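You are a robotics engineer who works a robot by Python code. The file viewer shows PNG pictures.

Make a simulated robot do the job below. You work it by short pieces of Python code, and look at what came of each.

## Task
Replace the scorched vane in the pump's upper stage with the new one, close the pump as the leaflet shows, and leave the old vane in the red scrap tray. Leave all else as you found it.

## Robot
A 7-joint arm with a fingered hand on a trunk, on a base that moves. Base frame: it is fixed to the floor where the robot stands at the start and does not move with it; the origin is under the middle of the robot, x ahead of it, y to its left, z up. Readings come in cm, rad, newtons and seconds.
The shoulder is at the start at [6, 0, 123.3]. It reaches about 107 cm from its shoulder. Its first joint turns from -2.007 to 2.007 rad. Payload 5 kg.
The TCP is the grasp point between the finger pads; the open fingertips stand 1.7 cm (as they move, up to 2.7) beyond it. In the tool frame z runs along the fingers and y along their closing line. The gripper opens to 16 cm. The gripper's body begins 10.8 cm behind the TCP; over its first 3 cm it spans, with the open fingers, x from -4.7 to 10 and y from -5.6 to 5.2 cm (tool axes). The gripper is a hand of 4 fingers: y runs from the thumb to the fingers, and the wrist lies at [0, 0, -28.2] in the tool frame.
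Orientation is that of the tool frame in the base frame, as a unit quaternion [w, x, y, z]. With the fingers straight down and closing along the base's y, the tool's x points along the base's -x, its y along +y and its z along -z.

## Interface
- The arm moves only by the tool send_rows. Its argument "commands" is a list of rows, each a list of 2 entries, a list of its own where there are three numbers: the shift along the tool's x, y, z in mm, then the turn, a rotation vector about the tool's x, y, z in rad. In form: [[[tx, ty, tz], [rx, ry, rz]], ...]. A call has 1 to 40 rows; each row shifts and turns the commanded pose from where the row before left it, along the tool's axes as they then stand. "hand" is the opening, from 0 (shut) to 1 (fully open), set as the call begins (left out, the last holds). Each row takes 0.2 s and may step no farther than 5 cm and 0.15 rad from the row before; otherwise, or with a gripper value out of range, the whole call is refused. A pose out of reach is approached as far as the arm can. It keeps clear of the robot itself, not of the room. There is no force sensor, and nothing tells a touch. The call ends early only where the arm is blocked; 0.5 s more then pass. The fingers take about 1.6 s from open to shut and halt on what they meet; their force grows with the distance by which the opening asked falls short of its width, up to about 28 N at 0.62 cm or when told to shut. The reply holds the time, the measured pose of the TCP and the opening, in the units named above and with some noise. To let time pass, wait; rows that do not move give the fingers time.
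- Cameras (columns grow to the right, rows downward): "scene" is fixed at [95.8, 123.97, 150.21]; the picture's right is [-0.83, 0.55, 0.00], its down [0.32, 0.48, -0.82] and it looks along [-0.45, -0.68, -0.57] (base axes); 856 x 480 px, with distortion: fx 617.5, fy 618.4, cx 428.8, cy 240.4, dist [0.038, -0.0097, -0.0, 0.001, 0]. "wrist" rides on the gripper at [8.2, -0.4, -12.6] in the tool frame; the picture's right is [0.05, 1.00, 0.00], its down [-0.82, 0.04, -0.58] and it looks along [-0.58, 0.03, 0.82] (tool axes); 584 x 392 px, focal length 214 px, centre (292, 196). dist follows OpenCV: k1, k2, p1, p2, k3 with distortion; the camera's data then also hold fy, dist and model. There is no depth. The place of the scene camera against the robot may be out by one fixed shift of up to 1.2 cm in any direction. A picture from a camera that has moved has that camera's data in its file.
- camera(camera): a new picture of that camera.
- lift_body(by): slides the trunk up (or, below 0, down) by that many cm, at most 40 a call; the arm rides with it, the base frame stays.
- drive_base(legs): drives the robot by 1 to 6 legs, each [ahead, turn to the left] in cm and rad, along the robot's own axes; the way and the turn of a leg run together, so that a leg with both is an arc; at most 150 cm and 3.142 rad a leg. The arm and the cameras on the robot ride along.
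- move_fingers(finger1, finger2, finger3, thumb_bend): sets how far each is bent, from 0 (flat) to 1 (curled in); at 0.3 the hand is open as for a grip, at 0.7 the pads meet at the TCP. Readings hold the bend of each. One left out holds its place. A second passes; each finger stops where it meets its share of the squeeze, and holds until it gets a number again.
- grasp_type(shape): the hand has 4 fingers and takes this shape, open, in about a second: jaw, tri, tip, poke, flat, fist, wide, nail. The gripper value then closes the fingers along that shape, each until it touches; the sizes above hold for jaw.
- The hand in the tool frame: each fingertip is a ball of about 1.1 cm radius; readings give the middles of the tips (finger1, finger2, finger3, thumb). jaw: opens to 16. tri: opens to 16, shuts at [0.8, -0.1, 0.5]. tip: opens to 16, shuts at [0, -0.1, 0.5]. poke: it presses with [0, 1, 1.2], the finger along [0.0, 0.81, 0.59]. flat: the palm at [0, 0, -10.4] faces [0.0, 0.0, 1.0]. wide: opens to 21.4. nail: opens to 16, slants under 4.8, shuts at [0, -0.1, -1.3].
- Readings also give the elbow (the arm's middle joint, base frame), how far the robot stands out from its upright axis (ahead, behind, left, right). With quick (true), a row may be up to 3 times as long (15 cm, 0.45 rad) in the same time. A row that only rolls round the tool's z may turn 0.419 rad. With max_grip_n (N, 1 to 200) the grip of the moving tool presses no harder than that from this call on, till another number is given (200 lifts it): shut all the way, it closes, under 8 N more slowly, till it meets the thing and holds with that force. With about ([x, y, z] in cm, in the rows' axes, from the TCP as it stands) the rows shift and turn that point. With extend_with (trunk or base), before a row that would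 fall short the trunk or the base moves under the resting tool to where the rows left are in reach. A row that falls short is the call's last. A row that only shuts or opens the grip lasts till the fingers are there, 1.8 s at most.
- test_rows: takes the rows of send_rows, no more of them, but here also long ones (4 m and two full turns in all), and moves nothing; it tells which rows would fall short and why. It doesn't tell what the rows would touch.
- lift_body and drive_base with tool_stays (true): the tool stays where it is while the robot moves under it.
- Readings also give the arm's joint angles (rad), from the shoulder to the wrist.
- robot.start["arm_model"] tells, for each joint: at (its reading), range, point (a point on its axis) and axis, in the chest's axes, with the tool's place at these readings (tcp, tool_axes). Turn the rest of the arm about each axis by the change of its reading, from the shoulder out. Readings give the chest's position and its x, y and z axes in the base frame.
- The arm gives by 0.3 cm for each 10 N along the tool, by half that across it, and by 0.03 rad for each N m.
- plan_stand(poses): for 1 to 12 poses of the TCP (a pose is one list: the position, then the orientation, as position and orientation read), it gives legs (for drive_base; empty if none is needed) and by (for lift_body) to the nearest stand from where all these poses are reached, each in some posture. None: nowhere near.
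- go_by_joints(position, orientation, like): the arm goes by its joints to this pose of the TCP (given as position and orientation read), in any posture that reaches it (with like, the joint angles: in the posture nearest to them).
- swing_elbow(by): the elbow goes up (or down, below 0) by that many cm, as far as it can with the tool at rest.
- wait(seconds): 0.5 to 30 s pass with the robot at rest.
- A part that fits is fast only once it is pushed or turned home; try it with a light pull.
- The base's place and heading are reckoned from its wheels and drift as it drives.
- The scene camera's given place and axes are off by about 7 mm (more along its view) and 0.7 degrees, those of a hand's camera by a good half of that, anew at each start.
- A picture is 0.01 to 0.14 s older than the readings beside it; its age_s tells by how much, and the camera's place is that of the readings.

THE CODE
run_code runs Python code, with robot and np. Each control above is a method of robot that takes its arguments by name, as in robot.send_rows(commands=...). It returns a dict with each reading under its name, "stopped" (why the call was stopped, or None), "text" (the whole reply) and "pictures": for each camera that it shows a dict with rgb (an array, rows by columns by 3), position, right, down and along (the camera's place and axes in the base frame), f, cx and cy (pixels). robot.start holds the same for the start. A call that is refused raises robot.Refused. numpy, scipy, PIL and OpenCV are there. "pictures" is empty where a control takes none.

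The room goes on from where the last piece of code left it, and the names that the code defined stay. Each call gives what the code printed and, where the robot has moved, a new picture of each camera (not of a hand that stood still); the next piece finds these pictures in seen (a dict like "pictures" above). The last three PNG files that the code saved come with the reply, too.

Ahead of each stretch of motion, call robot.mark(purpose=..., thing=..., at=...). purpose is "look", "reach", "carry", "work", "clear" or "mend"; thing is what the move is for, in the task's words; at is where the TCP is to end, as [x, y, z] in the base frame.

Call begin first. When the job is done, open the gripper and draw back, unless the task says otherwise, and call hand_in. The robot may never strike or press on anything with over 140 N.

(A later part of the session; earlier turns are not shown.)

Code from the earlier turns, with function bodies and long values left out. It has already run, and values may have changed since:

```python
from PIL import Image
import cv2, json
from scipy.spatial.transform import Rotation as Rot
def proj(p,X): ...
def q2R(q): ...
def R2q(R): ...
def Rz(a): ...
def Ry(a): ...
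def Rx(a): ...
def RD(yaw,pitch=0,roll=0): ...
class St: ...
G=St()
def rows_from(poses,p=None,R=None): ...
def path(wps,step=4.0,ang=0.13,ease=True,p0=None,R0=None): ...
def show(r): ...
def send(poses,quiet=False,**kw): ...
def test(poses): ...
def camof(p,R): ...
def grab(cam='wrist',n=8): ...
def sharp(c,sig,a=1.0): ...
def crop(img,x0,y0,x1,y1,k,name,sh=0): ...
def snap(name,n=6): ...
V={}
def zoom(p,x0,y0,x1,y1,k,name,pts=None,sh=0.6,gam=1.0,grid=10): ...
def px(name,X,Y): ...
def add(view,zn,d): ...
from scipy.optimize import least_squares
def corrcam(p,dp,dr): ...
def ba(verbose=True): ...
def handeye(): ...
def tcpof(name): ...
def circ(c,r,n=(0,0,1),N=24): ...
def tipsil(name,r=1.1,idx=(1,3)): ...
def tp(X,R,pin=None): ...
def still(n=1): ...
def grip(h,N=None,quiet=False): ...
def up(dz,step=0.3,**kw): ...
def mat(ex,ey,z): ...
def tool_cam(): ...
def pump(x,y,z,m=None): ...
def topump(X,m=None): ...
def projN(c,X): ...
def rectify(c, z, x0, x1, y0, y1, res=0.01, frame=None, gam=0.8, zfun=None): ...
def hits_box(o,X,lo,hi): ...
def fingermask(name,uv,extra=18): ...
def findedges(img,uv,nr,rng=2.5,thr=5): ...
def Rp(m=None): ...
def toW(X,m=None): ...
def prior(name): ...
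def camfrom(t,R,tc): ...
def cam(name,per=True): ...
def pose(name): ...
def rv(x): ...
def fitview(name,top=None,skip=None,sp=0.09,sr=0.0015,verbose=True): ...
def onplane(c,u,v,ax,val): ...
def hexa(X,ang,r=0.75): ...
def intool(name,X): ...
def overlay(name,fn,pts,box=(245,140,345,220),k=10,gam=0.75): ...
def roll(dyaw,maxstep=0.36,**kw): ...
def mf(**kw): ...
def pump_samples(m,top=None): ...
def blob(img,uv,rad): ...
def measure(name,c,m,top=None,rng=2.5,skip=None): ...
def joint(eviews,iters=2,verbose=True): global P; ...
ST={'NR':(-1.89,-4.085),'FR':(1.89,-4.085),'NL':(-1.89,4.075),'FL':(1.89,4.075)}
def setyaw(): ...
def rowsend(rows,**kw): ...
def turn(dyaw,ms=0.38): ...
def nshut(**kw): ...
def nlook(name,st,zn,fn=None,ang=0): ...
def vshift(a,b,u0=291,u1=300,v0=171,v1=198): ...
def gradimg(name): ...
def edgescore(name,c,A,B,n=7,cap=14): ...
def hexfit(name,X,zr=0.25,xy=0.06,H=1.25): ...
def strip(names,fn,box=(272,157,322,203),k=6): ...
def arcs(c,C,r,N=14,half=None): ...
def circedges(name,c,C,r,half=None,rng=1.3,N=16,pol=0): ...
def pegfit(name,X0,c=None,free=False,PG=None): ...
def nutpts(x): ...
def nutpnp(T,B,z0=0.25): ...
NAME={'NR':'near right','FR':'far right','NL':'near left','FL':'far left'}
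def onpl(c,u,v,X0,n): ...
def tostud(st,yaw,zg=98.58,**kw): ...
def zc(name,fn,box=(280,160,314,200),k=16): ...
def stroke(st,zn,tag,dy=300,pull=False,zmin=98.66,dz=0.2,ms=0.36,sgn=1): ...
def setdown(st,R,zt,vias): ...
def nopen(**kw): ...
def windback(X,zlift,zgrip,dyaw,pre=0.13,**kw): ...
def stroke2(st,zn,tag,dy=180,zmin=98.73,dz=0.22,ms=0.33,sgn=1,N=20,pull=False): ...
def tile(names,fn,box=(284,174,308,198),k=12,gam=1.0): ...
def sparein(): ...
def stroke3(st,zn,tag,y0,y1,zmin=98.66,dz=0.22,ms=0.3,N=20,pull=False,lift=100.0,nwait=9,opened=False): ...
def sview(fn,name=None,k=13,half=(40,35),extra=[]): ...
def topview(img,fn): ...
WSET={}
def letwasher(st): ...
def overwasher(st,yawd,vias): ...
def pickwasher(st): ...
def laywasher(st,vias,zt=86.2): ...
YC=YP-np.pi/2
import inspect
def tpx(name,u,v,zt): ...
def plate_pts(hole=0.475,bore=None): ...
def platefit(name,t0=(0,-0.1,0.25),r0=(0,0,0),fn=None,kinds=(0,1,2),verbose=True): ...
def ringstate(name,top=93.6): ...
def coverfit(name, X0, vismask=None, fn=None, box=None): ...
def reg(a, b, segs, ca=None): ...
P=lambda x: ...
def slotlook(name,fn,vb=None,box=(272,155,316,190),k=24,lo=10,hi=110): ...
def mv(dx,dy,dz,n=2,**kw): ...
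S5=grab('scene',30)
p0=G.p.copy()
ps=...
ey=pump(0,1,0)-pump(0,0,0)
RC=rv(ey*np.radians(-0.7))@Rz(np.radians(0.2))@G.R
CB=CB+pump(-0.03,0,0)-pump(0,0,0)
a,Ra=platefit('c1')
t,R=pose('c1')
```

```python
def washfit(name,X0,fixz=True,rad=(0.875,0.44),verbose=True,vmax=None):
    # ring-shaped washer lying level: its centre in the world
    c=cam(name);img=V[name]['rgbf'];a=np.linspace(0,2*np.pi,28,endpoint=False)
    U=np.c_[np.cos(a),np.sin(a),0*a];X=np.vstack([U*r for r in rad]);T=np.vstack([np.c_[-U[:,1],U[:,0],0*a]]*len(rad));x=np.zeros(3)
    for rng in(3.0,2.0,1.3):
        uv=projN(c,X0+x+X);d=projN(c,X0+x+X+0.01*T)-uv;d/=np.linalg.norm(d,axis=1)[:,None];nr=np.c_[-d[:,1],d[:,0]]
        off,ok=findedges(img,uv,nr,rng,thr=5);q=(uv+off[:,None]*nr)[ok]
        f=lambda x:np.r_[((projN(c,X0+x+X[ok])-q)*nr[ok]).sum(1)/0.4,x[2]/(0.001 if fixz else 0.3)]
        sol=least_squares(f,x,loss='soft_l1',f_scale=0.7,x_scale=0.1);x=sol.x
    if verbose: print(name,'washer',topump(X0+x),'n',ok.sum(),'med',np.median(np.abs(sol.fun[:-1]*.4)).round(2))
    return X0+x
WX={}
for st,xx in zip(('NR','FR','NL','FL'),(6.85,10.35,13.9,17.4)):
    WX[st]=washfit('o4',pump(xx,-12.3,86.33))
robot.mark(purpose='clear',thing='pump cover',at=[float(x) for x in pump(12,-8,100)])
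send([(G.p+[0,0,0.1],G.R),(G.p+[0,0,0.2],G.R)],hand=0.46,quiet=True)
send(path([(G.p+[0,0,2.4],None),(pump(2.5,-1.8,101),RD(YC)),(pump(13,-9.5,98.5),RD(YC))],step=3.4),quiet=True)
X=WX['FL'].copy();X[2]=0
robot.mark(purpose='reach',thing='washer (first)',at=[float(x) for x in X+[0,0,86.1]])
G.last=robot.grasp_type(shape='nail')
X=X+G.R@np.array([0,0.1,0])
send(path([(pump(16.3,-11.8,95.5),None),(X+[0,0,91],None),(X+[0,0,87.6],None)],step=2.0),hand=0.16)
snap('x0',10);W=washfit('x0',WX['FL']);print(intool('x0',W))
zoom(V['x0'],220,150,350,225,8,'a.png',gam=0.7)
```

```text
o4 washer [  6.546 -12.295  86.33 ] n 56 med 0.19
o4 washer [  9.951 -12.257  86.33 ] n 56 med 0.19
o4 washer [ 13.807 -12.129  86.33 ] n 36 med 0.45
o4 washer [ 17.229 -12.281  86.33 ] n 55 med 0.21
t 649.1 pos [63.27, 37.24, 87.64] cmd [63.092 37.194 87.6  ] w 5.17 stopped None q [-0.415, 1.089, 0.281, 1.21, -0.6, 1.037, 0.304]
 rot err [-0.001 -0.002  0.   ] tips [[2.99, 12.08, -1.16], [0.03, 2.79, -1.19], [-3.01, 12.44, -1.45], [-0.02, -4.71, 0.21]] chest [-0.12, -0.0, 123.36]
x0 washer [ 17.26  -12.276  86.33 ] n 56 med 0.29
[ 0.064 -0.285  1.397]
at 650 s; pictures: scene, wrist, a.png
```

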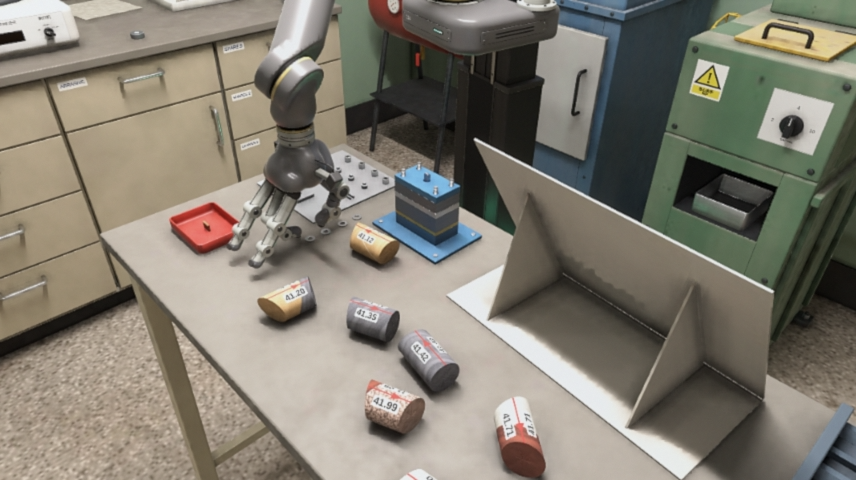

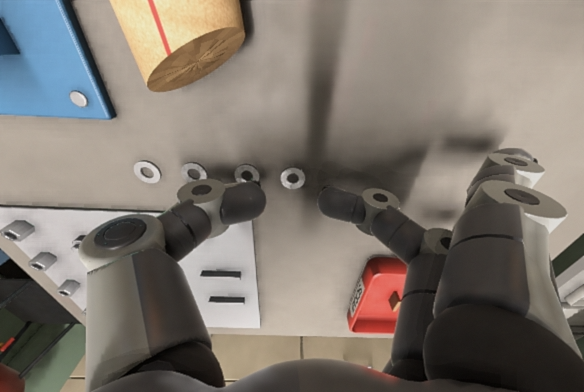

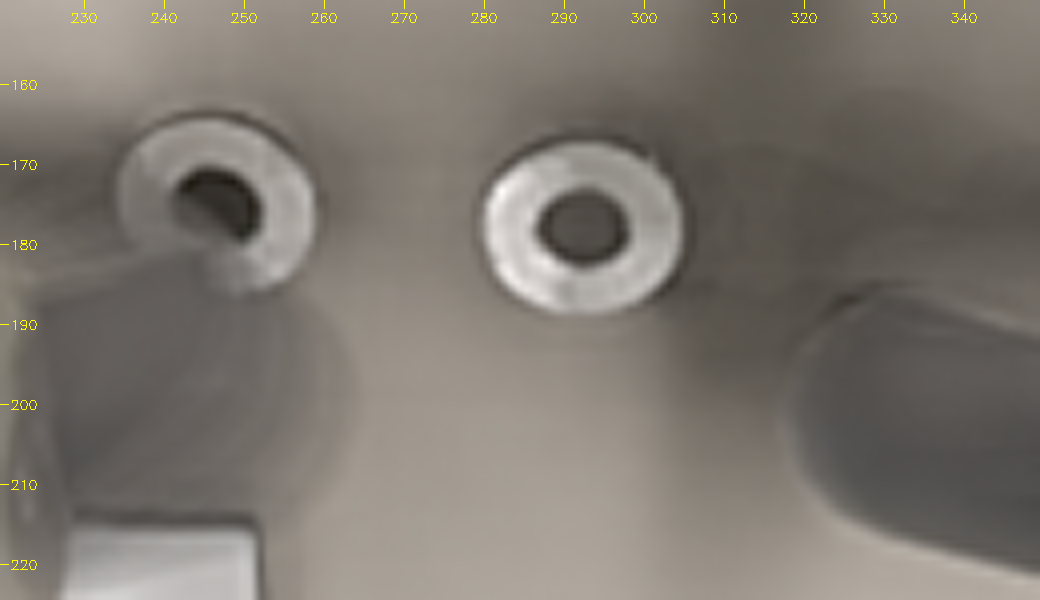

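```python
r=robot.camera(camera='wrist');print(r.get('fingertips'),r.get('position'),r.get('gripper_width'))
G.last=r if 'fingertips' in r else G.last
snap('x1',10);W=washfit('x1',WX['FL']);print(intool('x1',W))
for st in('NL','FR','NR'): washfit('x1',WX[st])
zoom(V['x1'],130,150,350,225,5,'a.png',gam=0.7)
```

```text
None None None
x1 washer [ 17.257 -12.271  86.33 ] n 56 med 0.3
[ 0.069 -0.287  1.402]
x1 washer [ 13.907 -12.205  86.33 ] n 50 med 0.29
x1 washer [ 10.066 -12.241  86.33 ] n 52 med 0.11
x1 washer [  6.714 -12.285  86.33 ] n 56 med 0.11
at 650 s; pictures: a.png
```

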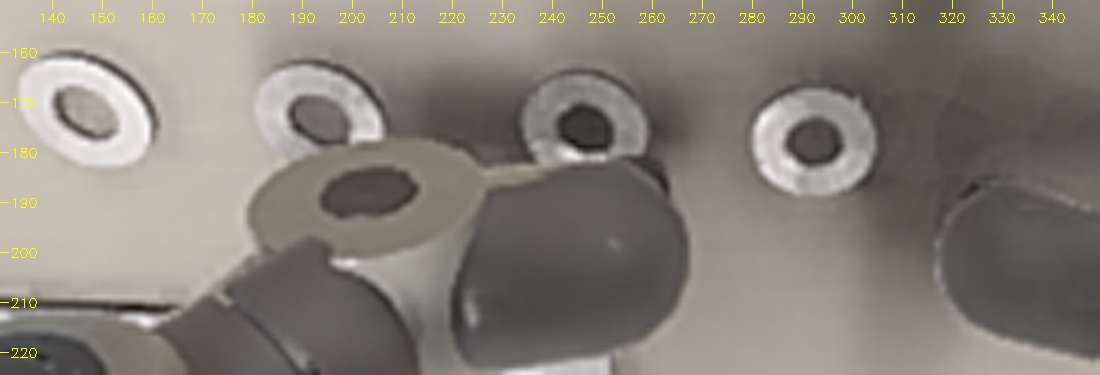

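```python
def washdown(name,W,zc=86.06):
    d=intool(name,W);R=G.R
    Xn=G.p+R@np.array([d[0],d[1]+0.13,0])*0.85;Xn[2]=zc
    p0=G.p.copy()
    send([(np.r_[(p0[:2]+Xn[:2]*3)/4,zc+(p0[2]-zc)*0.55],R),(np.r_[Xn[:2],zc+0.4],R),(Xn+[0,0,0.12],R),(Xn,R)])
washdown('x1',W)
snap('x2',8);W=washfit('x2',W);print(intool('x2',W))
zoom(V['x2'],240,160,350,225,9,'a.png',gam=0.7)
```

```text
t 650.8 pos [62.98, 37.47, 86.11] cmd [62.95  37.228 86.06 ] w 2.64 stopped None q [-0.422, 1.11, 0.278, 1.213, -0.597, 1.005, 0.323]
 rot err [-0.003 -0.003  0.   ] tips [[3.0, 12.37, -1.28], [-0.01, 2.35, -1.15], [-2.99, 12.49, -1.51], [0.01, -2.51, -1.43]] chest [-0.12, 0.02, 123.36]
x2 washer [ 17.275 -12.136  86.33 ] n 56 med 0.29
[-0.09   0.012 -0.224]
at 651 s; pictures: scene, wrist, a.png
```

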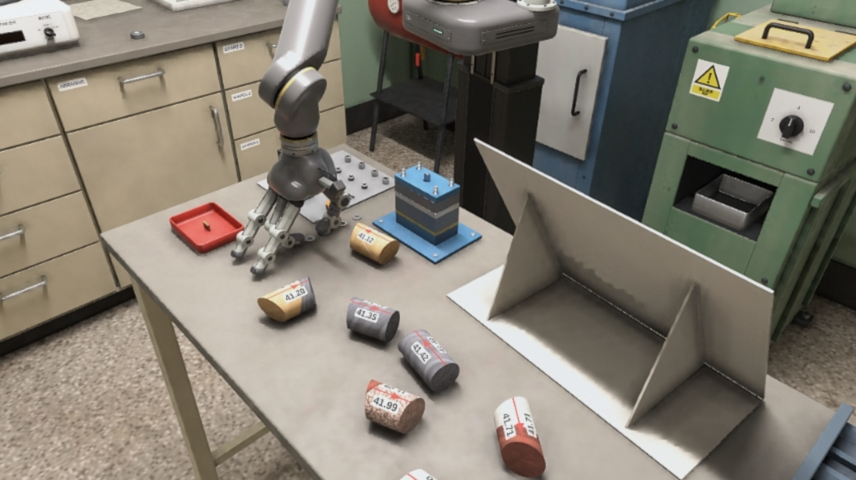

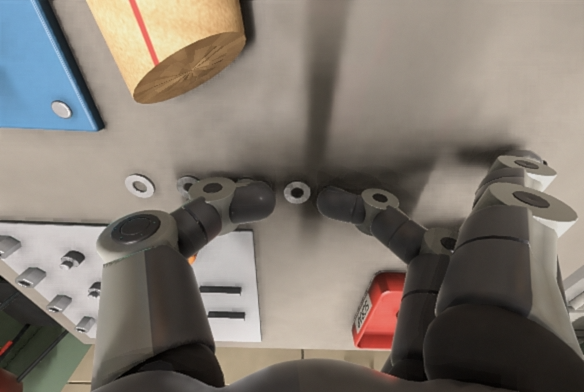

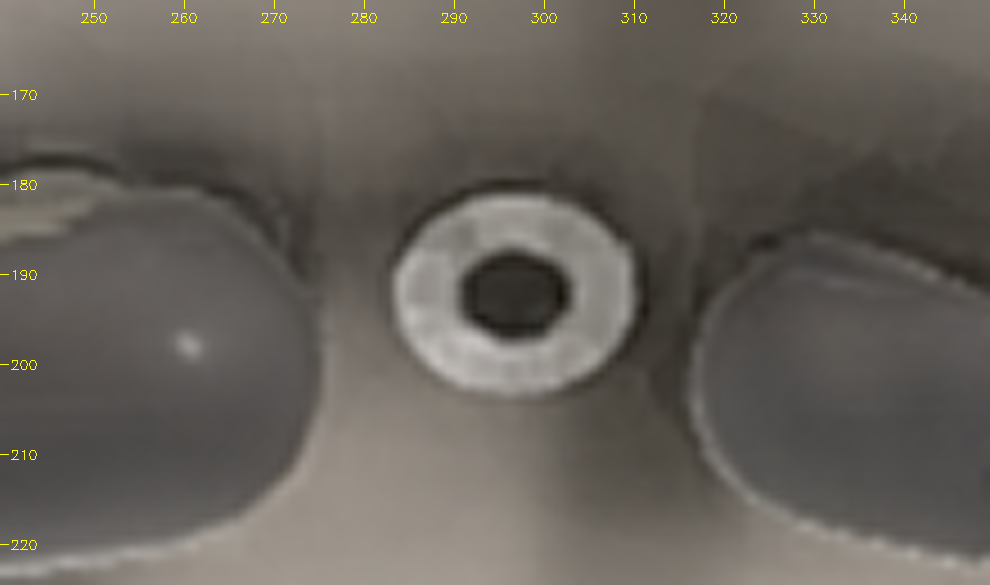

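```python
for n in ('w1c','wbFR','wbNL','wbFL'): print(n,V[n]['r']['position'],V[n]['cp'],topump(pose(n)[0]))
for n,st in (('woNR','NR'),('woFR','FR'),('woNL','NL'),('woFL','FL')): print(n,V[n]['r']['position'],V[n]['cp'])
for n in ('wlFR','wlNL','wlFL'): print(n,V[n]['r']['position'],V[n]['cp'])
# table height from two views of the washers
for st in ('FL','NR','FR'):
    for z in (86.15,86.33):
        a=washfit('x1',np.r_[WX[st][:2],z],verbose=False);b=washfit('x2',np.r_[WX[st][:2],z],verbose=False);c_=washfit('o4',np.r_[WX[st][:2],z],verbose=False);d_=washfit('u0',np.r_[WX[st][:2],z],verbose=False)
        print(st,z,topump(a)[:2],topump(b)[:2],topump(c_)[:2],topump(d_)[:2])
```

```text
w1c [42.69, 41.72, 96.56] [42.705 41.738 96.68 ] [-1.909 -4.139 96.678]
wbFR [46.45, 42.59, 96.85] [46.494 42.602 96.66 ] [ 1.922 -4.063 96.809]
wbNL [41.42, 49.87, 96.72] [41.38  49.909 96.66 ] [-1.771  4.016 96.713]
wbFL [45.17, 50.64, 96.75] [45.059 50.587 96.66 ] [ 2.003  4.003 96.801]
woNR [52.79, 35.46, 86.05] [52.927 35.315 86.01 ]
woFR [56.45, 35.98, 86.25] [56.372 35.928 86.09 ]
woNL [59.82, 36.58, 86.21] [59.818 36.542 86.09 ]
woFL [63.21, 37.22, 86.19] [63.264 37.155 86.09 ]
wlFR [56.46, 36.01, 86.23] [56.372 35.928 86.09 ]
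wlNL [59.83, 36.59, 86.17] [59.818 36.542 86.09 ]
wlFL [63.24, 37.27, 86.19] [63.264 37.155 86.09 ]
FL 86.15 [ 17.262 -12.37 ] [ 17.287 -12.255] [ 17.351 -12.363] [ 17.458 -12.264]
FL 86.33 [ 17.257 -12.271] [ 17.275 -12.136] [ 17.229 -12.28 ] [ 17.376 -12.328]
NR 86.15 [  6.584 -12.386] [  6.661 -12.238] [  6.594 -12.374] [  6.637 -12.75 ]
NR 86.33 [  6.714 -12.285] [  6.803 -12.119] [  6.547 -12.294] [  6.651 -12.558]
FR 86.15 [  9.977 -12.34 ] [ 10.026 -12.208] [ 10.024 -12.34 ] [  9.895 -12.692]
FR 86.33 [ 10.066 -12.241] [ 10.128 -12.098] [  9.951 -12.257] [ 10.027 -12.544]
at 651 s; pictures: none, as the robot has not moved
```

```python
def washpick(tag,dz=-0.1,to=None):
    if dz: up(dz,0.2,quiet=True)
    snap(tag+'a',4);print('z',G.last['position'])
    send(still(5),hand=0.0,max_grip_n=5,quiet=True)
    print('width',G.last['gripper_width'],G.last['fingertips'],G.last['position'])
    robot.mark(purpose='carry',thing='washer for the '+NAME[to]+' stud',at=[float(x) for x in pump(*ST[to],97.1)])
    p0=G.p.copy();send([(p0+[0,0,z],G.R) for z in(0.4,1.1,1.9,2.7)])
    snap(tag+'b',10)
    zoom(V[tag+'b'],260,165,335,225,12,'a.png',gam=0.7)
washpick('x3',to='FL')
```

```text
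z [62.81, 37.34, 86.14]
width 0.01 [[2.98, 11.05, -0.3], [-0.02, 0.62, -1.28], [-3.05, 11.03, -0.28], [0.02, -1.17, -1.4]] [63.17, 37.42, 86.29]
t 655.1 pos [63.0, 37.22, 88.76] cmd [62.95  37.228 88.66 ] w 0.01 stopped None q [-0.417, 1.065, 0.279, 1.23, -0.595, 1.037, 0.307]
 rot err [-0.001 -0.002  0.   ] tips [[3.0, 10.07, 0.19], [-0.02, 0.62, -1.28], [-3.05, 10.02, 0.25], [0.02, -1.17, -1.4]] chest [-0.13, -0.0, 123.36]
at 655 s; pictures: scene, wrist, a.png
```

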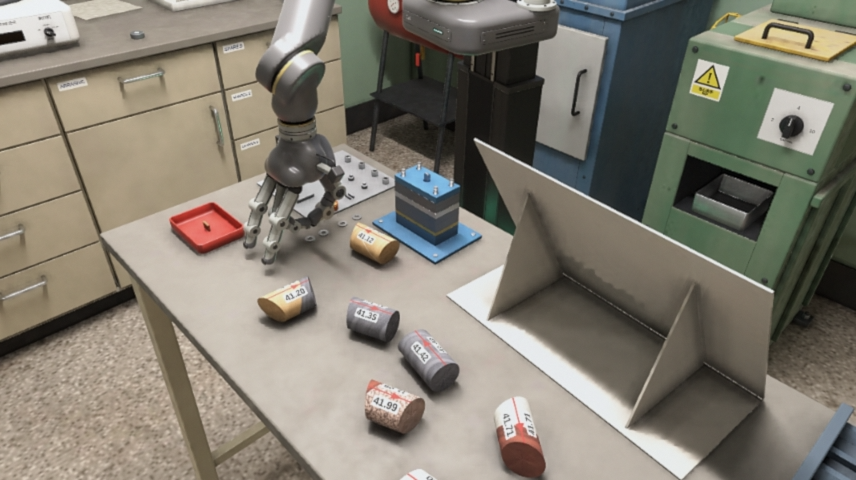

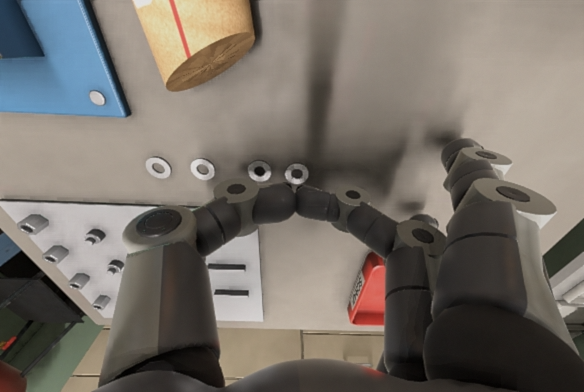

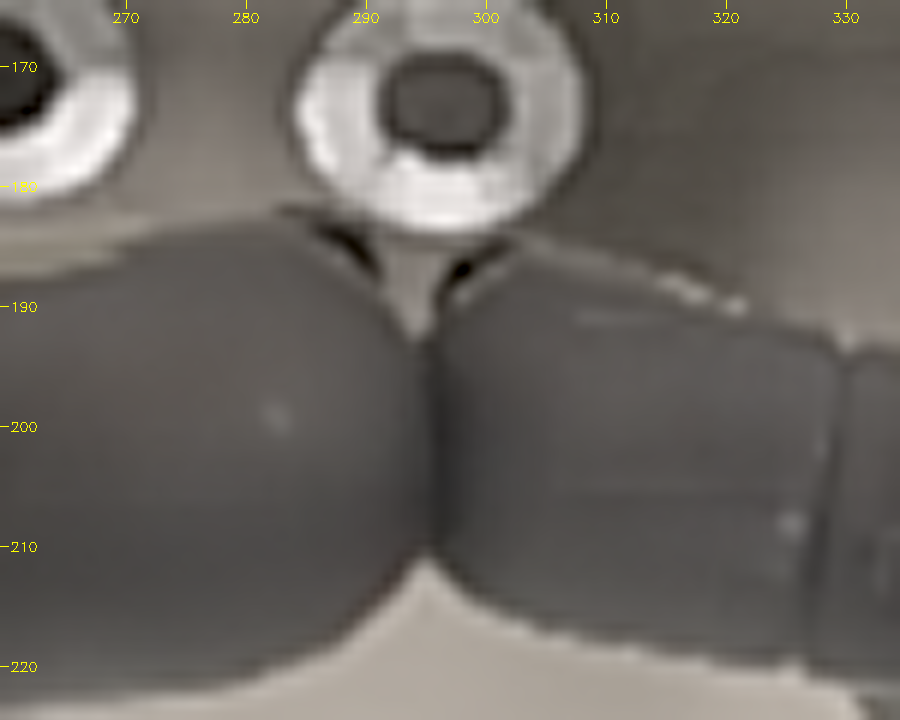

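```python
W=washfit('x3b',WX['FL']);print(intool('x3b',W));WX['NL']=washfit('x3b',WX['NL']+[0.3,0,0])
robot.mark(purpose='mend',thing='washer (first)',at=[float(x) for x in np.r_[W[:2],86.0]])
send(still(2)+[(G.p+[0,0,-0.5],G.R),(G.p+[0,0,-1.1],G.R)],hand=0.115)
snap('x4',8);W=washfit('x4',W);print(intool('x4',W))
zoom(V['x4'],240,160,350,225,9,'a.png',gam=0.7)
```

```text
x3b washer [ 17.294 -12.342  86.33 ] n 56 med 0.2
[-0.075  0.033  2.394]
x3b washer [ 13.937 -12.136  86.33 ] n 31 med 0.4
t 656.9 pos [62.94, 37.37, 87.74] cmd [62.95  37.228 87.56 ] w 1.74 stopped None q [-0.421, 1.084, 0.276, 1.22, -0.593, 1.026, 0.311]
 rot err [ 0.    -0.003  0.002] tips [[3.0, 12.41, -1.48], [-0.06, 1.88, -1.08], [-3.02, 12.49, -1.55], [-0.05, -2.23, -1.36]] chest [-0.12, 0.01, 123.36]
x4 washer [ 17.302 -12.261  86.33 ] n 56 med 0.2
[-0.118 -0.005  1.355]
at 657 s; pictures: scene, wrist, a.png
```

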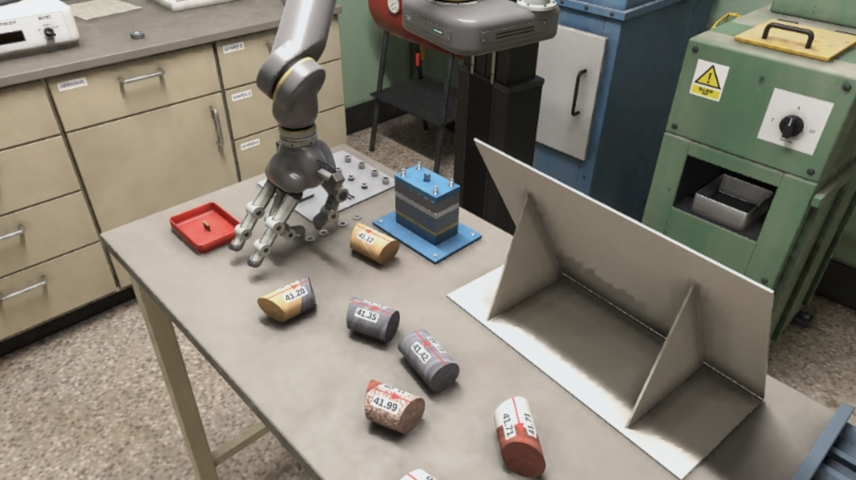

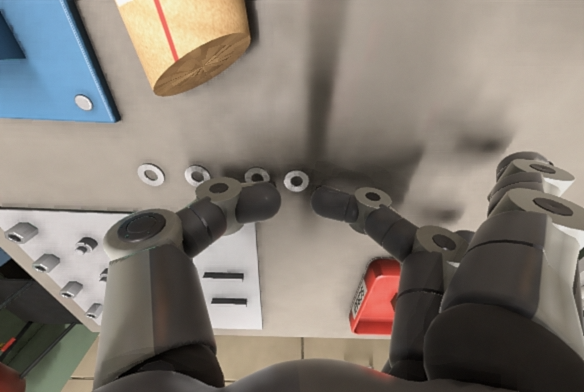

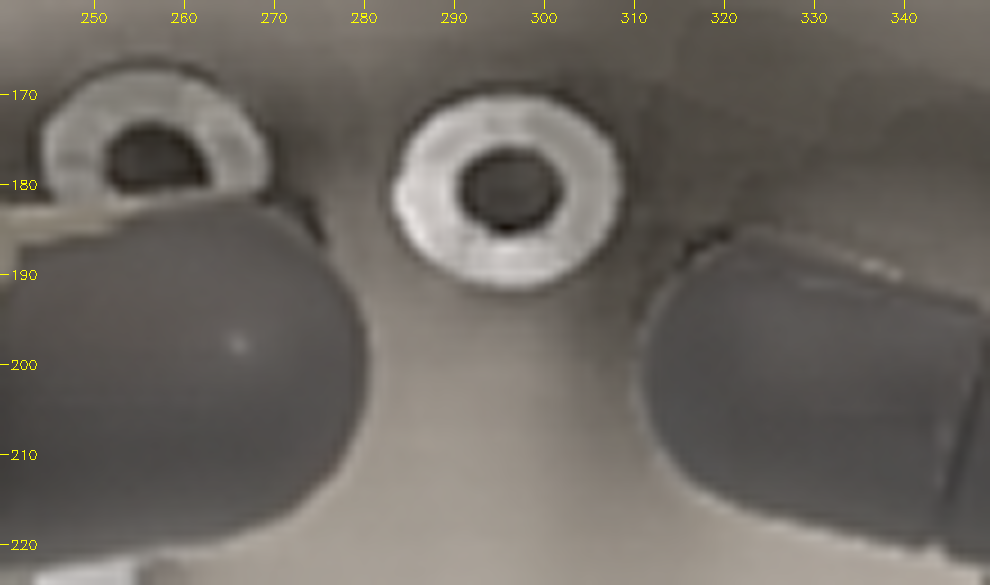

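```python
WX['NL']=washfit('x4',pump(14.4,-12.2,86.33))
c=cam('r3');im=rectify(c,87.5,12,36,-12,6,0.025)
cs=dict(cam('S'),rgbf=S5['rgbf']);im2=rectify(cs,87.5,12,36,-12,6,0.025)
def dot(im,x,y,r):
    cv2.circle(im,(int((6-y)/0.025),int((36-x)/0.025)),int(r/0.025),(0,255,0),1)
im=im.copy();im2=im2.copy()
for i in (im,im2):
    for x,y in((25.8,-2.8),(29.2,-7.7)): dot(i,x,y,1.1)
Image.fromarray(np.hstack([im,im2])).save('a.png')
```

```text
x4 washer [ 14.418 -12.167  86.33 ] n 46 med 0.22
at 657 s; pictures: a.png
```

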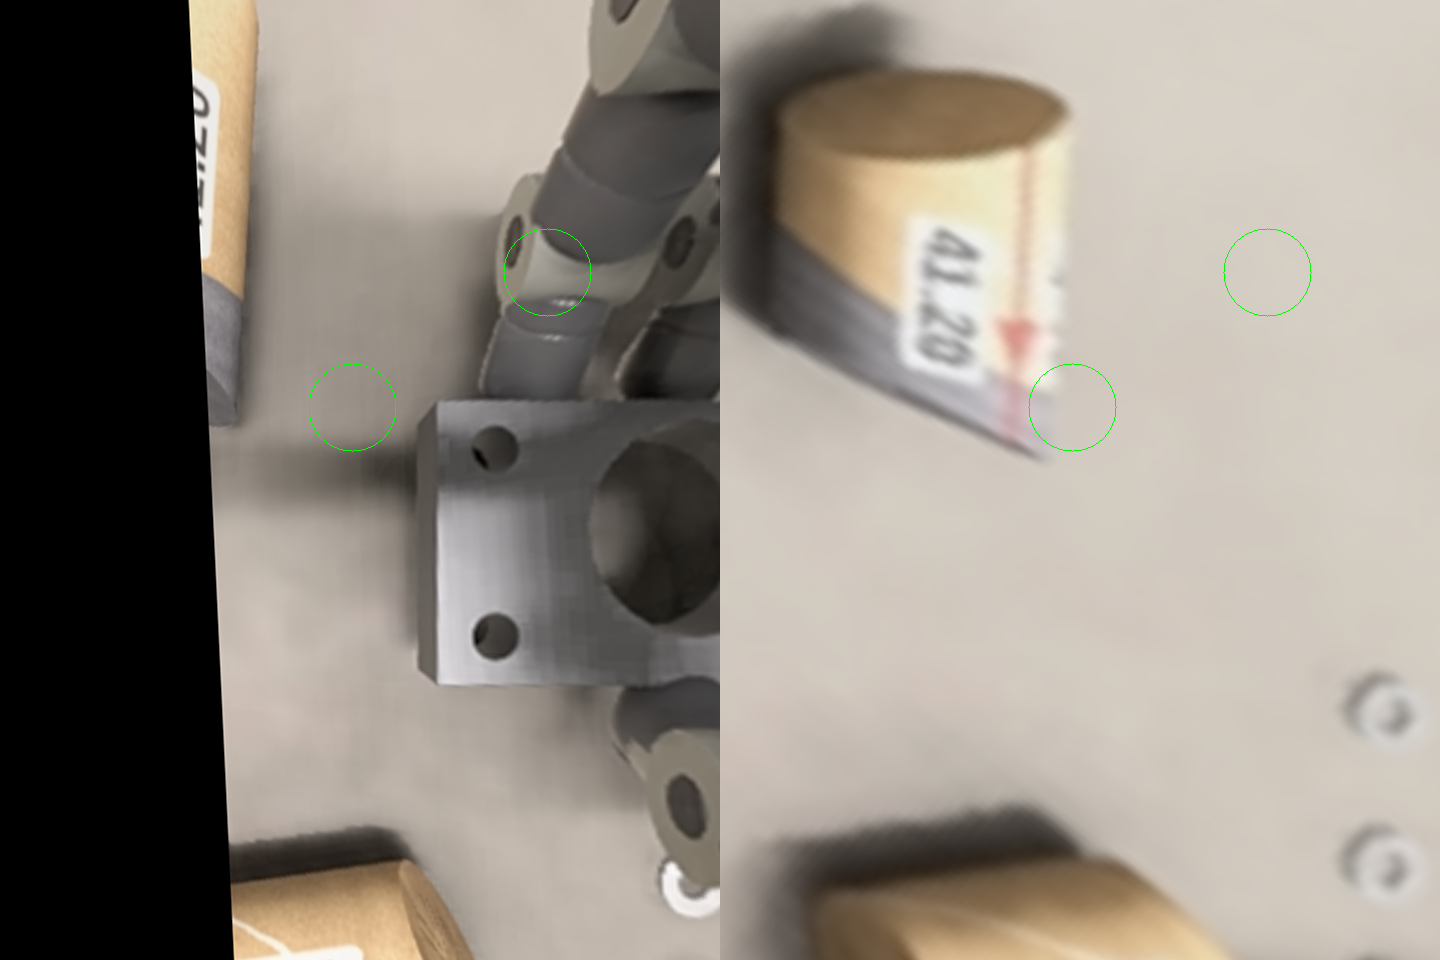

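```python
yt=YC+np.radians(35);R=RD(yt)
X=W+R@np.array([0.0,0.1,0])-np.array([0.0,0.12,0]);X[2]=0
ps=path([(X+[0,0,87.1],R)],step=1,ang=0.145)+[(X+[0,0,z],R) for z in (86.5,86.15,86.0)]
send(ps);G.yaw=yt
snap('x5',8);W=washfit('x5',np.r_[W[:2],86.25]);print(intool('x5',W))
zoom(V['x5'],240,160,350,235,9,'a.png',gam=0.7)
```

```text
t 658.9 pos [63.22, 37.27, 86.12] cmd [63.133 37.159 86.   ] w 1.74 stopped None q [-0.368, 1.131, 0.37, 1.203, -0.714, 1.033, -0.244]
 rot err [0. 0. 0.] tips [[3.0, 12.41, -1.48], [-0.06, 1.88, -1.08], [-3.02, 12.49, -1.55], [-0.05, -2.23, -1.36]] chest [-0.11, 0.01, 123.36]
x5 washer [ 17.318 -12.241  86.25 ] n 56 med 0.4
[ 0.058 -0.169 -0.151]
at 659 s; pictures: scene, wrist, a.png
```

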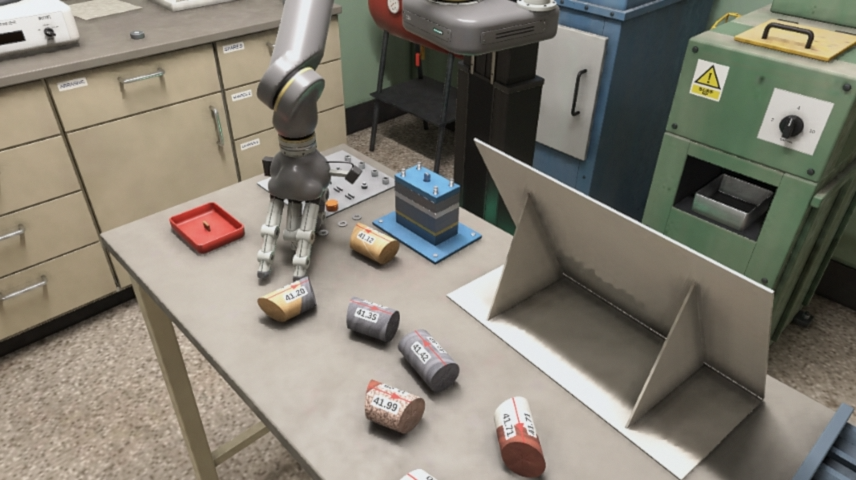

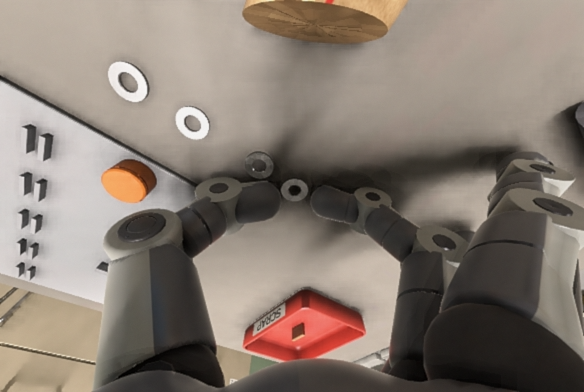

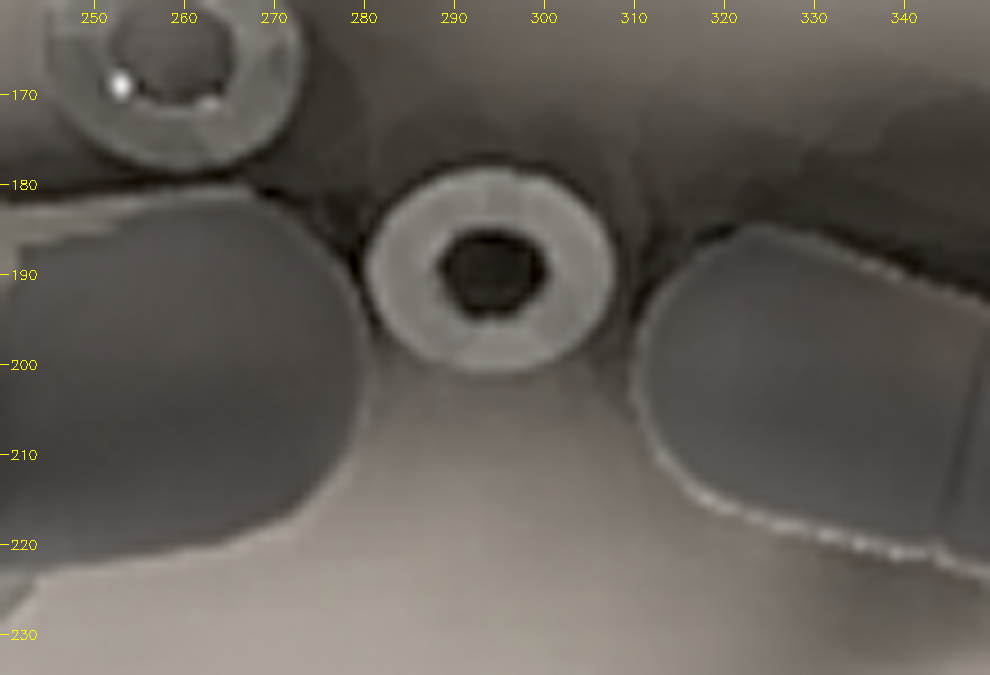

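```python
up(-0.15,0.2)
snap('x6',6);print(intool('x6',washfit('x6',W)))
send(still(3),hand=0.035,max_grip_n=5)
snap('x7',8)
strip(['x5','x6','x7'],'a.png',box=(260,165,330,225),k=7)
```

```text
t 659.3 pos [63.03, 37.23, 86.05] cmd [63.133 37.159 85.85 ] w 1.74 stopped None q [-0.368, 1.133, 0.368, 1.203, -0.714, 1.031, -0.243]
 rot err [0. 0. 0.] tips [[3.0, 12.41, -1.48], [-0.06, 1.88, -1.08], [-3.02, 12.49, -1.55], [-0.05, -2.23, -1.36]] chest [-0.11, 0.01, 123.36]
x6 washer [ 17.198 -12.314  86.25 ] n 56 med 0.3
[ 0.021 -0.182 -0.229]
t 660.8 pos [63.29, 37.35, 86.24] cmd [63.133 37.159 85.85 ] w 0.92 stopped None q [-0.365, 1.122, 0.372, 1.22, -0.71, 1.004, -0.229]
 rot err [-0.016 -0.002  0.   ] tips [[3.03, 11.13, -0.42], [0.03, 1.51, -1.26], [-2.96, 11.04, -0.51], [0.01, -1.71, -1.4]] chest [-0.15, -0.0, 123.37]
at 661 s; pictures: scene, wrist, a.png
```

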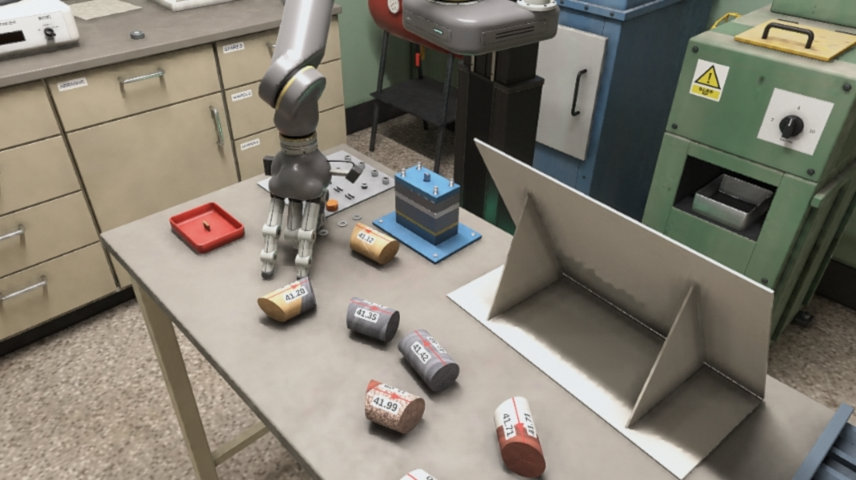

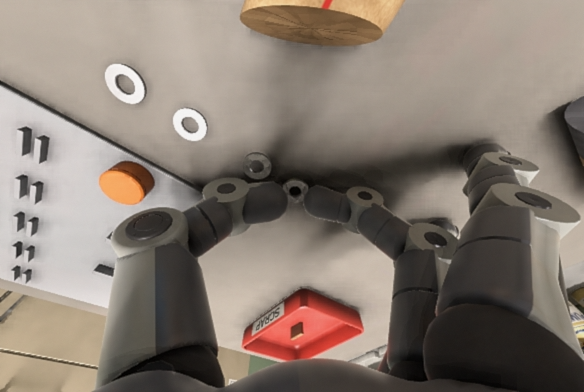

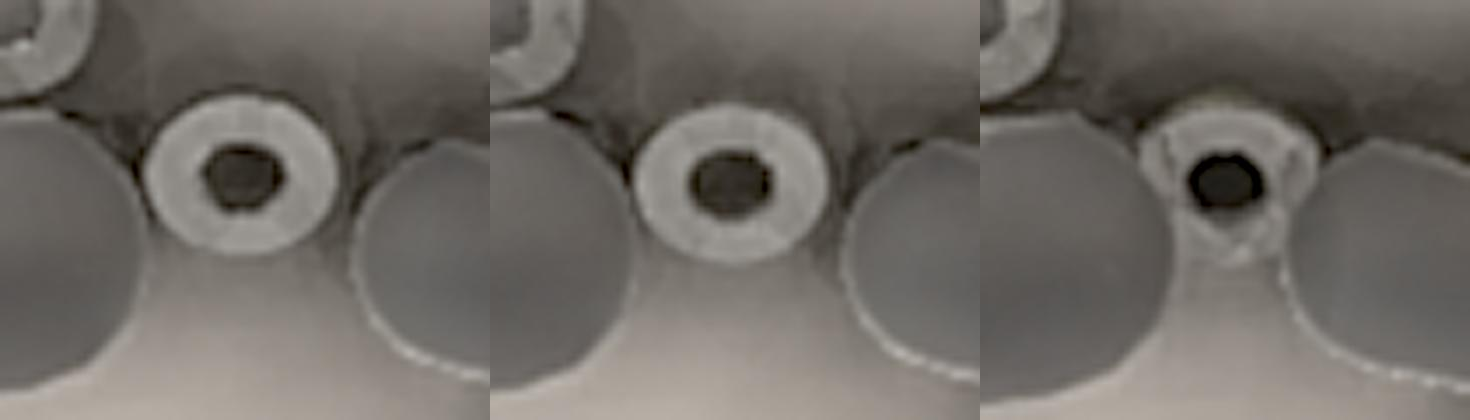

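```python
def heldwasher(name,x0=(-0.05,-0.12,-0.25)):
    # centre of the held washer's top face in the tool frame, with its height fixed
    tc=tool_cam();img=V[name]['rgbf'];a=np.linspace(0,2*np.pi,36,endpoint=False);U=np.c_[np.cos(a),np.sin(a),0*a];Tg=np.c_[-U[:,1],U[:,0],0*a]
    keep=np.abs(U[:,1])<0.62
    X=np.vstack([U[keep&(U[:,0]>0)]*0.875,U*0.44]);T=np.vstack([Tg[keep&(U[:,0]>0)],Tg]);x=np.array(x0[:2],float)
    for rng in(3.0,2.0,1.3):
        P=lambda x,X:projN(tc,X+[x[0],x[1],x0[2]])
        uv=P(x,X);d=P(x,X+0.01*T)-uv;d/=np.linalg.norm(d,axis=1)[:,None];nr=np.c_[-d[:,1],d[:,0]]
        off,ok=findedges(img,uv,nr,rng,thr=3);q=(uv+off[:,None]*nr)[ok]
        sol=least_squares(lambda x:((P(x,X[ok])-q)*nr[ok]).sum(1)/0.4,x,loss='soft_l1',f_scale=0.7,x_scale=0.1);x=sol.x
    return np.r_[x,x0[2]],P(x,X)
robot.mark(purpose='carry',thing='washer for the near left stud',at=[float(x) for x in pump(*ST['NL'],97.1)])
p0=G.p.copy();send([(p0+[0,0,z],G.R) for z in(0.4,1.1,1.9,2.7)])
snap('x8',10);wh,pts=heldwasher('x8');print(wh)
zoom(V['x8'],265,165,330,220,14,'a.png',[tuple(p) for p in pts],gam=0.7)
```

```text
t 662.1 pos [63.08, 37.19, 88.63] cmd [63.133 37.159 88.55 ] w 0.56 stopped None q [-0.347, 1.091, 0.401, 1.225, -0.735, 1.065, -0.248]
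 rot err [-0.005  0.004  0.   ] tips [[2.97, 10.73, -0.14], [0.0, 1.09, -1.32], [-3.04, 10.72, -0.24], [0.12, -1.56, -1.51]] chest [0.04, -0.02, 123.42]
[-0.079 -0.245 -0.25 ]
at 662 s; pictures: scene, wrist, a.png
```

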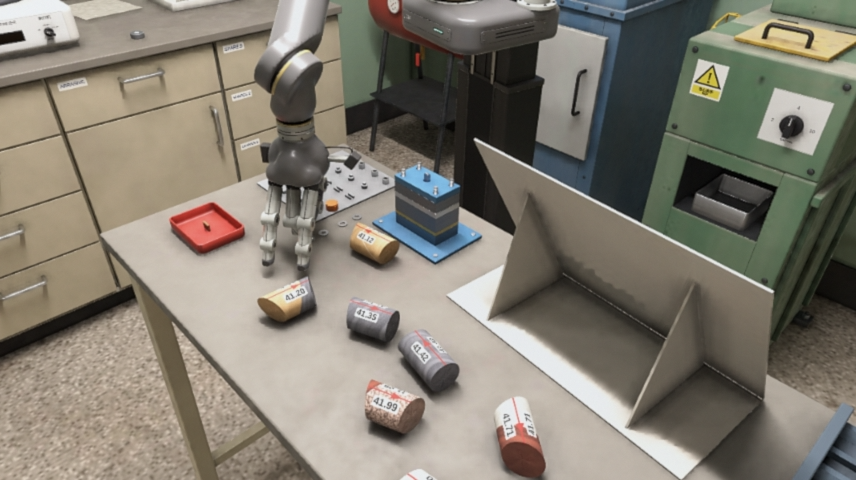

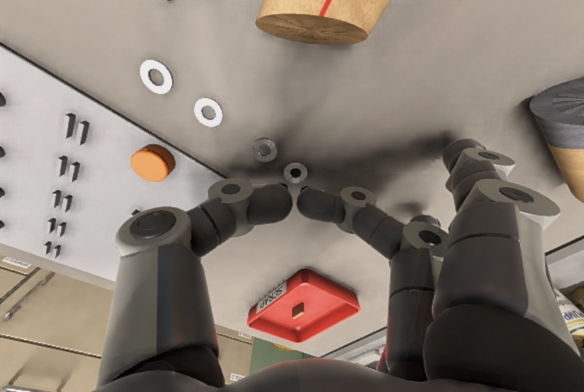

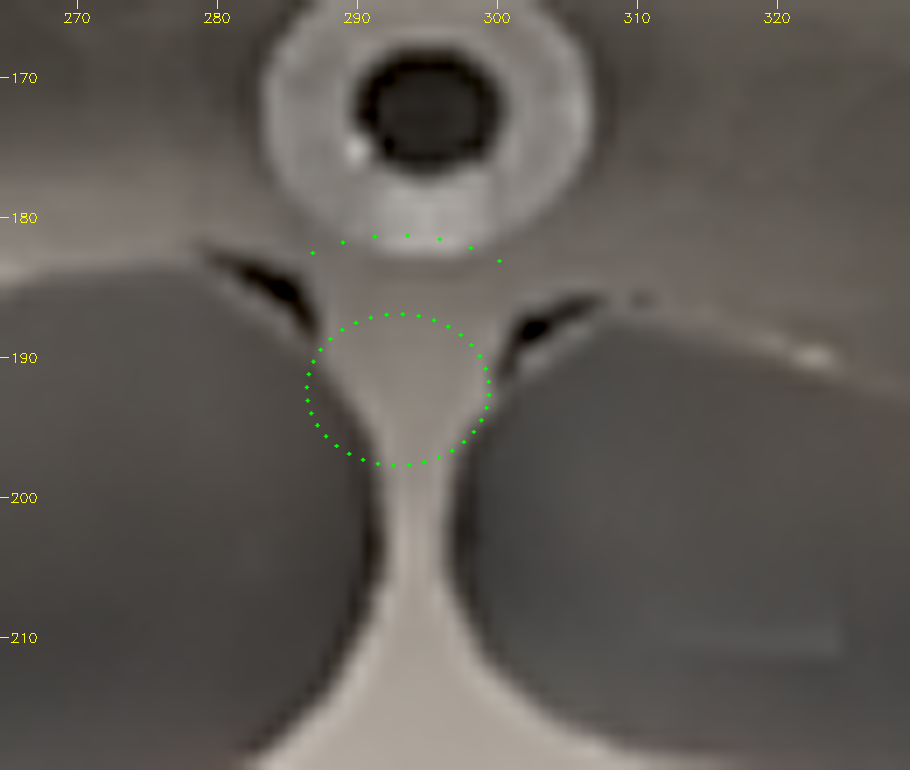

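```python
W=washfit('x8',np.r_[W[:2],86.25]);print(intool('x8',W))
robot.mark(purpose='mend',thing='washer (first)',at=[float(x) for x in np.r_[W[:2],86.05]])
R=RD(G.yaw)@Rx(np.radians(-4.0))
t,_=pose('x8');off=t-G.p
X=W+R@np.array([0.0,0.13,0])-off;X[2]=0
send([(np.r_[(G.p[:2]+X[:2])/2,88.1],RD(G.yaw)@Rx(np.radians(-2.0))),(X+[0,0,87.5],R),(X+[0,0,86.9],R),(X+[0,0,86.5],R)],hand=0.095)
snap('x9',8);W=washfit('x9',W);print(intool('x9',W))
zoom(V['x9'],260,165,335,225,12,'a.png',gam=0.7)
```

```text
x8 washer [ 17.248 -12.31   86.25 ] n 56 med 0.3
[ 0.005 -0.081  2.387]
t 663.4 pos [63.13, 37.35, 86.66] cmd [63.162 37.208 86.5  ] w 1.36 stopped None q [-0.328, 1.089, 0.403, 1.299, -0.723, 0.906, -0.173]
 rot err [ 0.     0.005 -0.003] tips [[3.08, 12.48, -1.56], [0.07, 1.77, -1.05], [-3.01, 12.18, -1.12], [-0.04, -2.02, -1.41]] chest [0.01, -0.02, 123.42]
x9 washer [ 17.314 -12.423  86.25 ] n 56 med 0.35
[-0.095 -0.236  0.418]
at 663 s; pictures: scene, wrist, a.png
```

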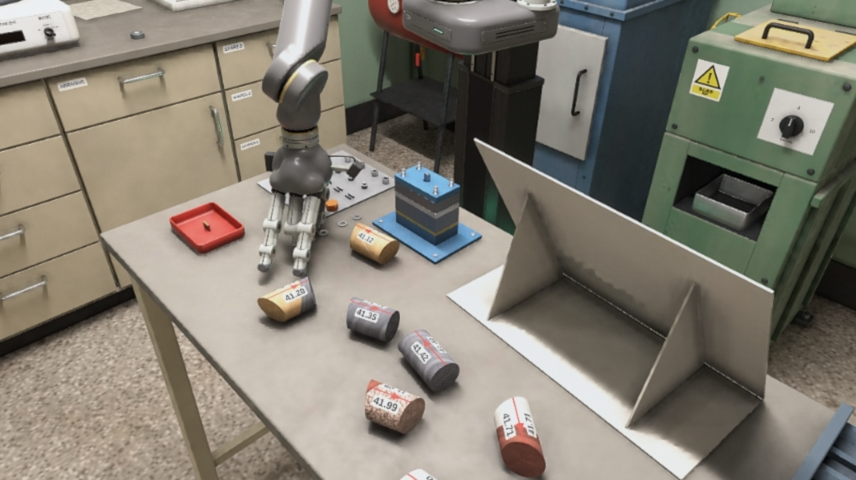

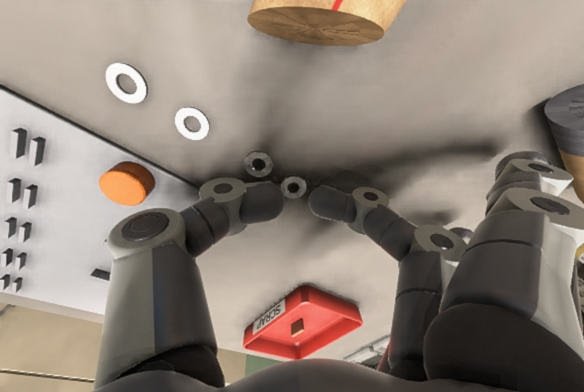

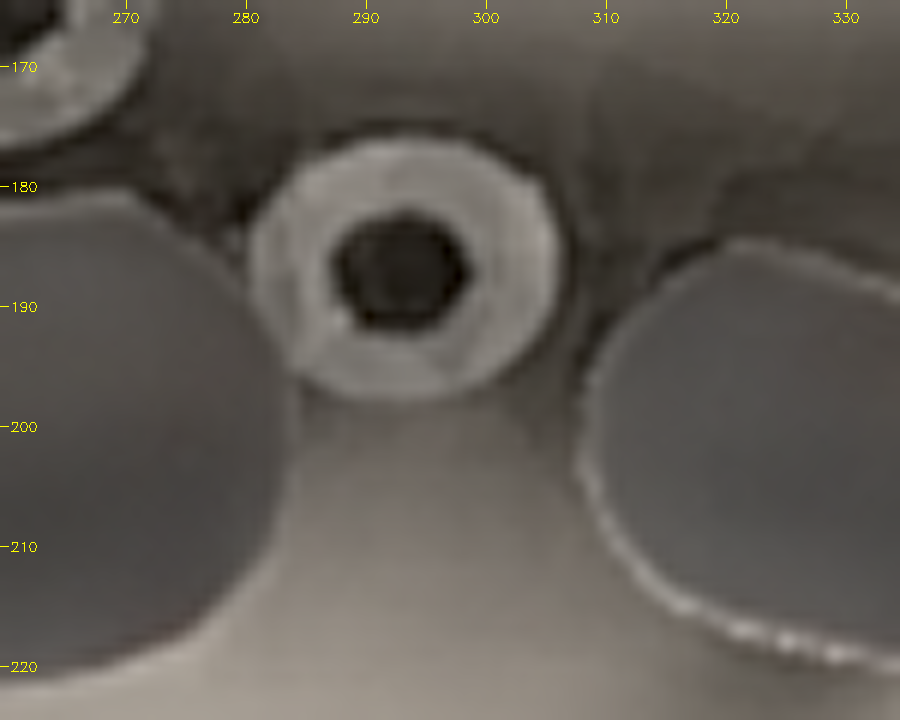

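```python
d=G.R@np.array([-0.06,-0.16,0]);d[2]=0
X=G.p+d;X[2]=0
send([(X+[0,0,z],G.R) for z in (86.35,86.1,85.93)])
snap('xa',8);W=washfit('xa',W);print(intool('xa',W))
zoom(V['xa'],260,165,335,225,12,'a.png',gam=0.7)
```

```text
t 664.3 pos [63.08, 37.14, 86.03] cmd [63.092 37.053 85.93 ] w 1.42 stopped None q [-0.328, 1.096, 0.4, 1.304, -0.723, 0.894, -0.166]
 rot err [ 0.     0.005 -0.001] tips [[3.08, 12.48, -1.56], [0.07, 1.77, -1.05], [-3.01, 12.18, -1.12], [-0.04, -2.02, -1.41]] chest [0.02, -0.02, 123.43]
xa washer [ 17.342 -12.374  86.25 ] n 56 med 0.3
[-0.045  0.026 -0.215]
at 664 s; pictures: scene, wrist, a.png
```

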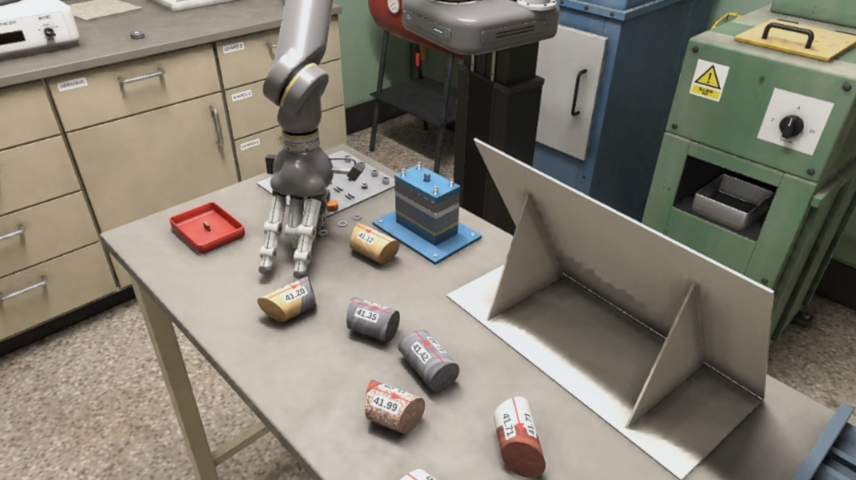

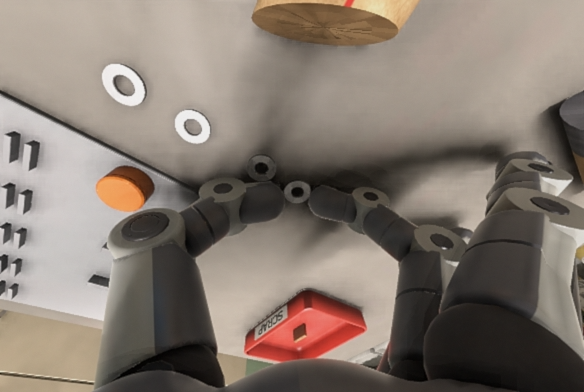

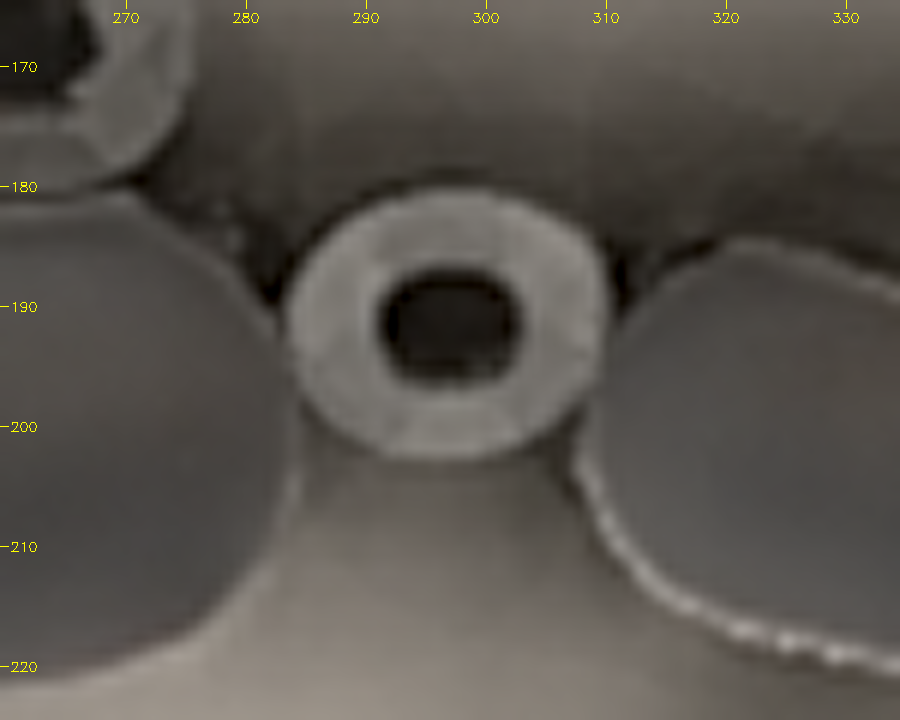

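```python
def relz(a,b,Xs):
    # motion of the hand between two views, from washers lying on the table
    ca=cam(a);cb=cam(b);A=[washfit(a,x,verbose=False) for x in Xs];Bv=[washfit(b,x,verbose=False) for x in Xs]
    uv=np.array([proj(cb,x) for x in Bv]);ta,Ra=pose(a);tb,Rb=pose(b);tc=tool_cam()
    f=lambda x:np.r_[(projN(camfrom(ta+x[:3],rv(x[3:])@Ra,tc),np.array(A))-uv).ravel()/0.1,(x[3:]-Rot.from_matrix(Rb@Ra.T).as_rotvec())/0.001]
    x=least_squares(f,np.zeros(6)).x;return x[:3]
Xs=[np.r_[x[:2],86.2] for x in (W,pump(10.1,-12.3,0),pump(6.7,-12.33,0))]
print('x9->xa',relz('x9','xa',Xs),'x5->x6',relz('x5','x6',Xs))
up(-0.15,0.2);snap('xb',8);print(relz('xa','xb',Xs))
```

```text
x9->xa [-0.14  -0.174 -0.613] x5->x6 [-0.002  0.026 -0.101]
t 664.8 pos [63.09, 37.15, 85.99] cmd [63.092 37.053 85.78 ] w 1.48 stopped None q [-0.328, 1.098, 0.4, 1.304, -0.723, 0.894, -0.166]
 rot err [ 0.     0.005 -0.001] tips [[3.08, 12.48, -1.56], [0.07, 1.77, -1.05], [-3.01, 12.18, -1.12], [-0.04, -2.02, -1.41]] chest [0.01, -0.03, 123.43]
[ 0.003  0.002 -0.049]
at 665 s; pictures: scene, wrist
```

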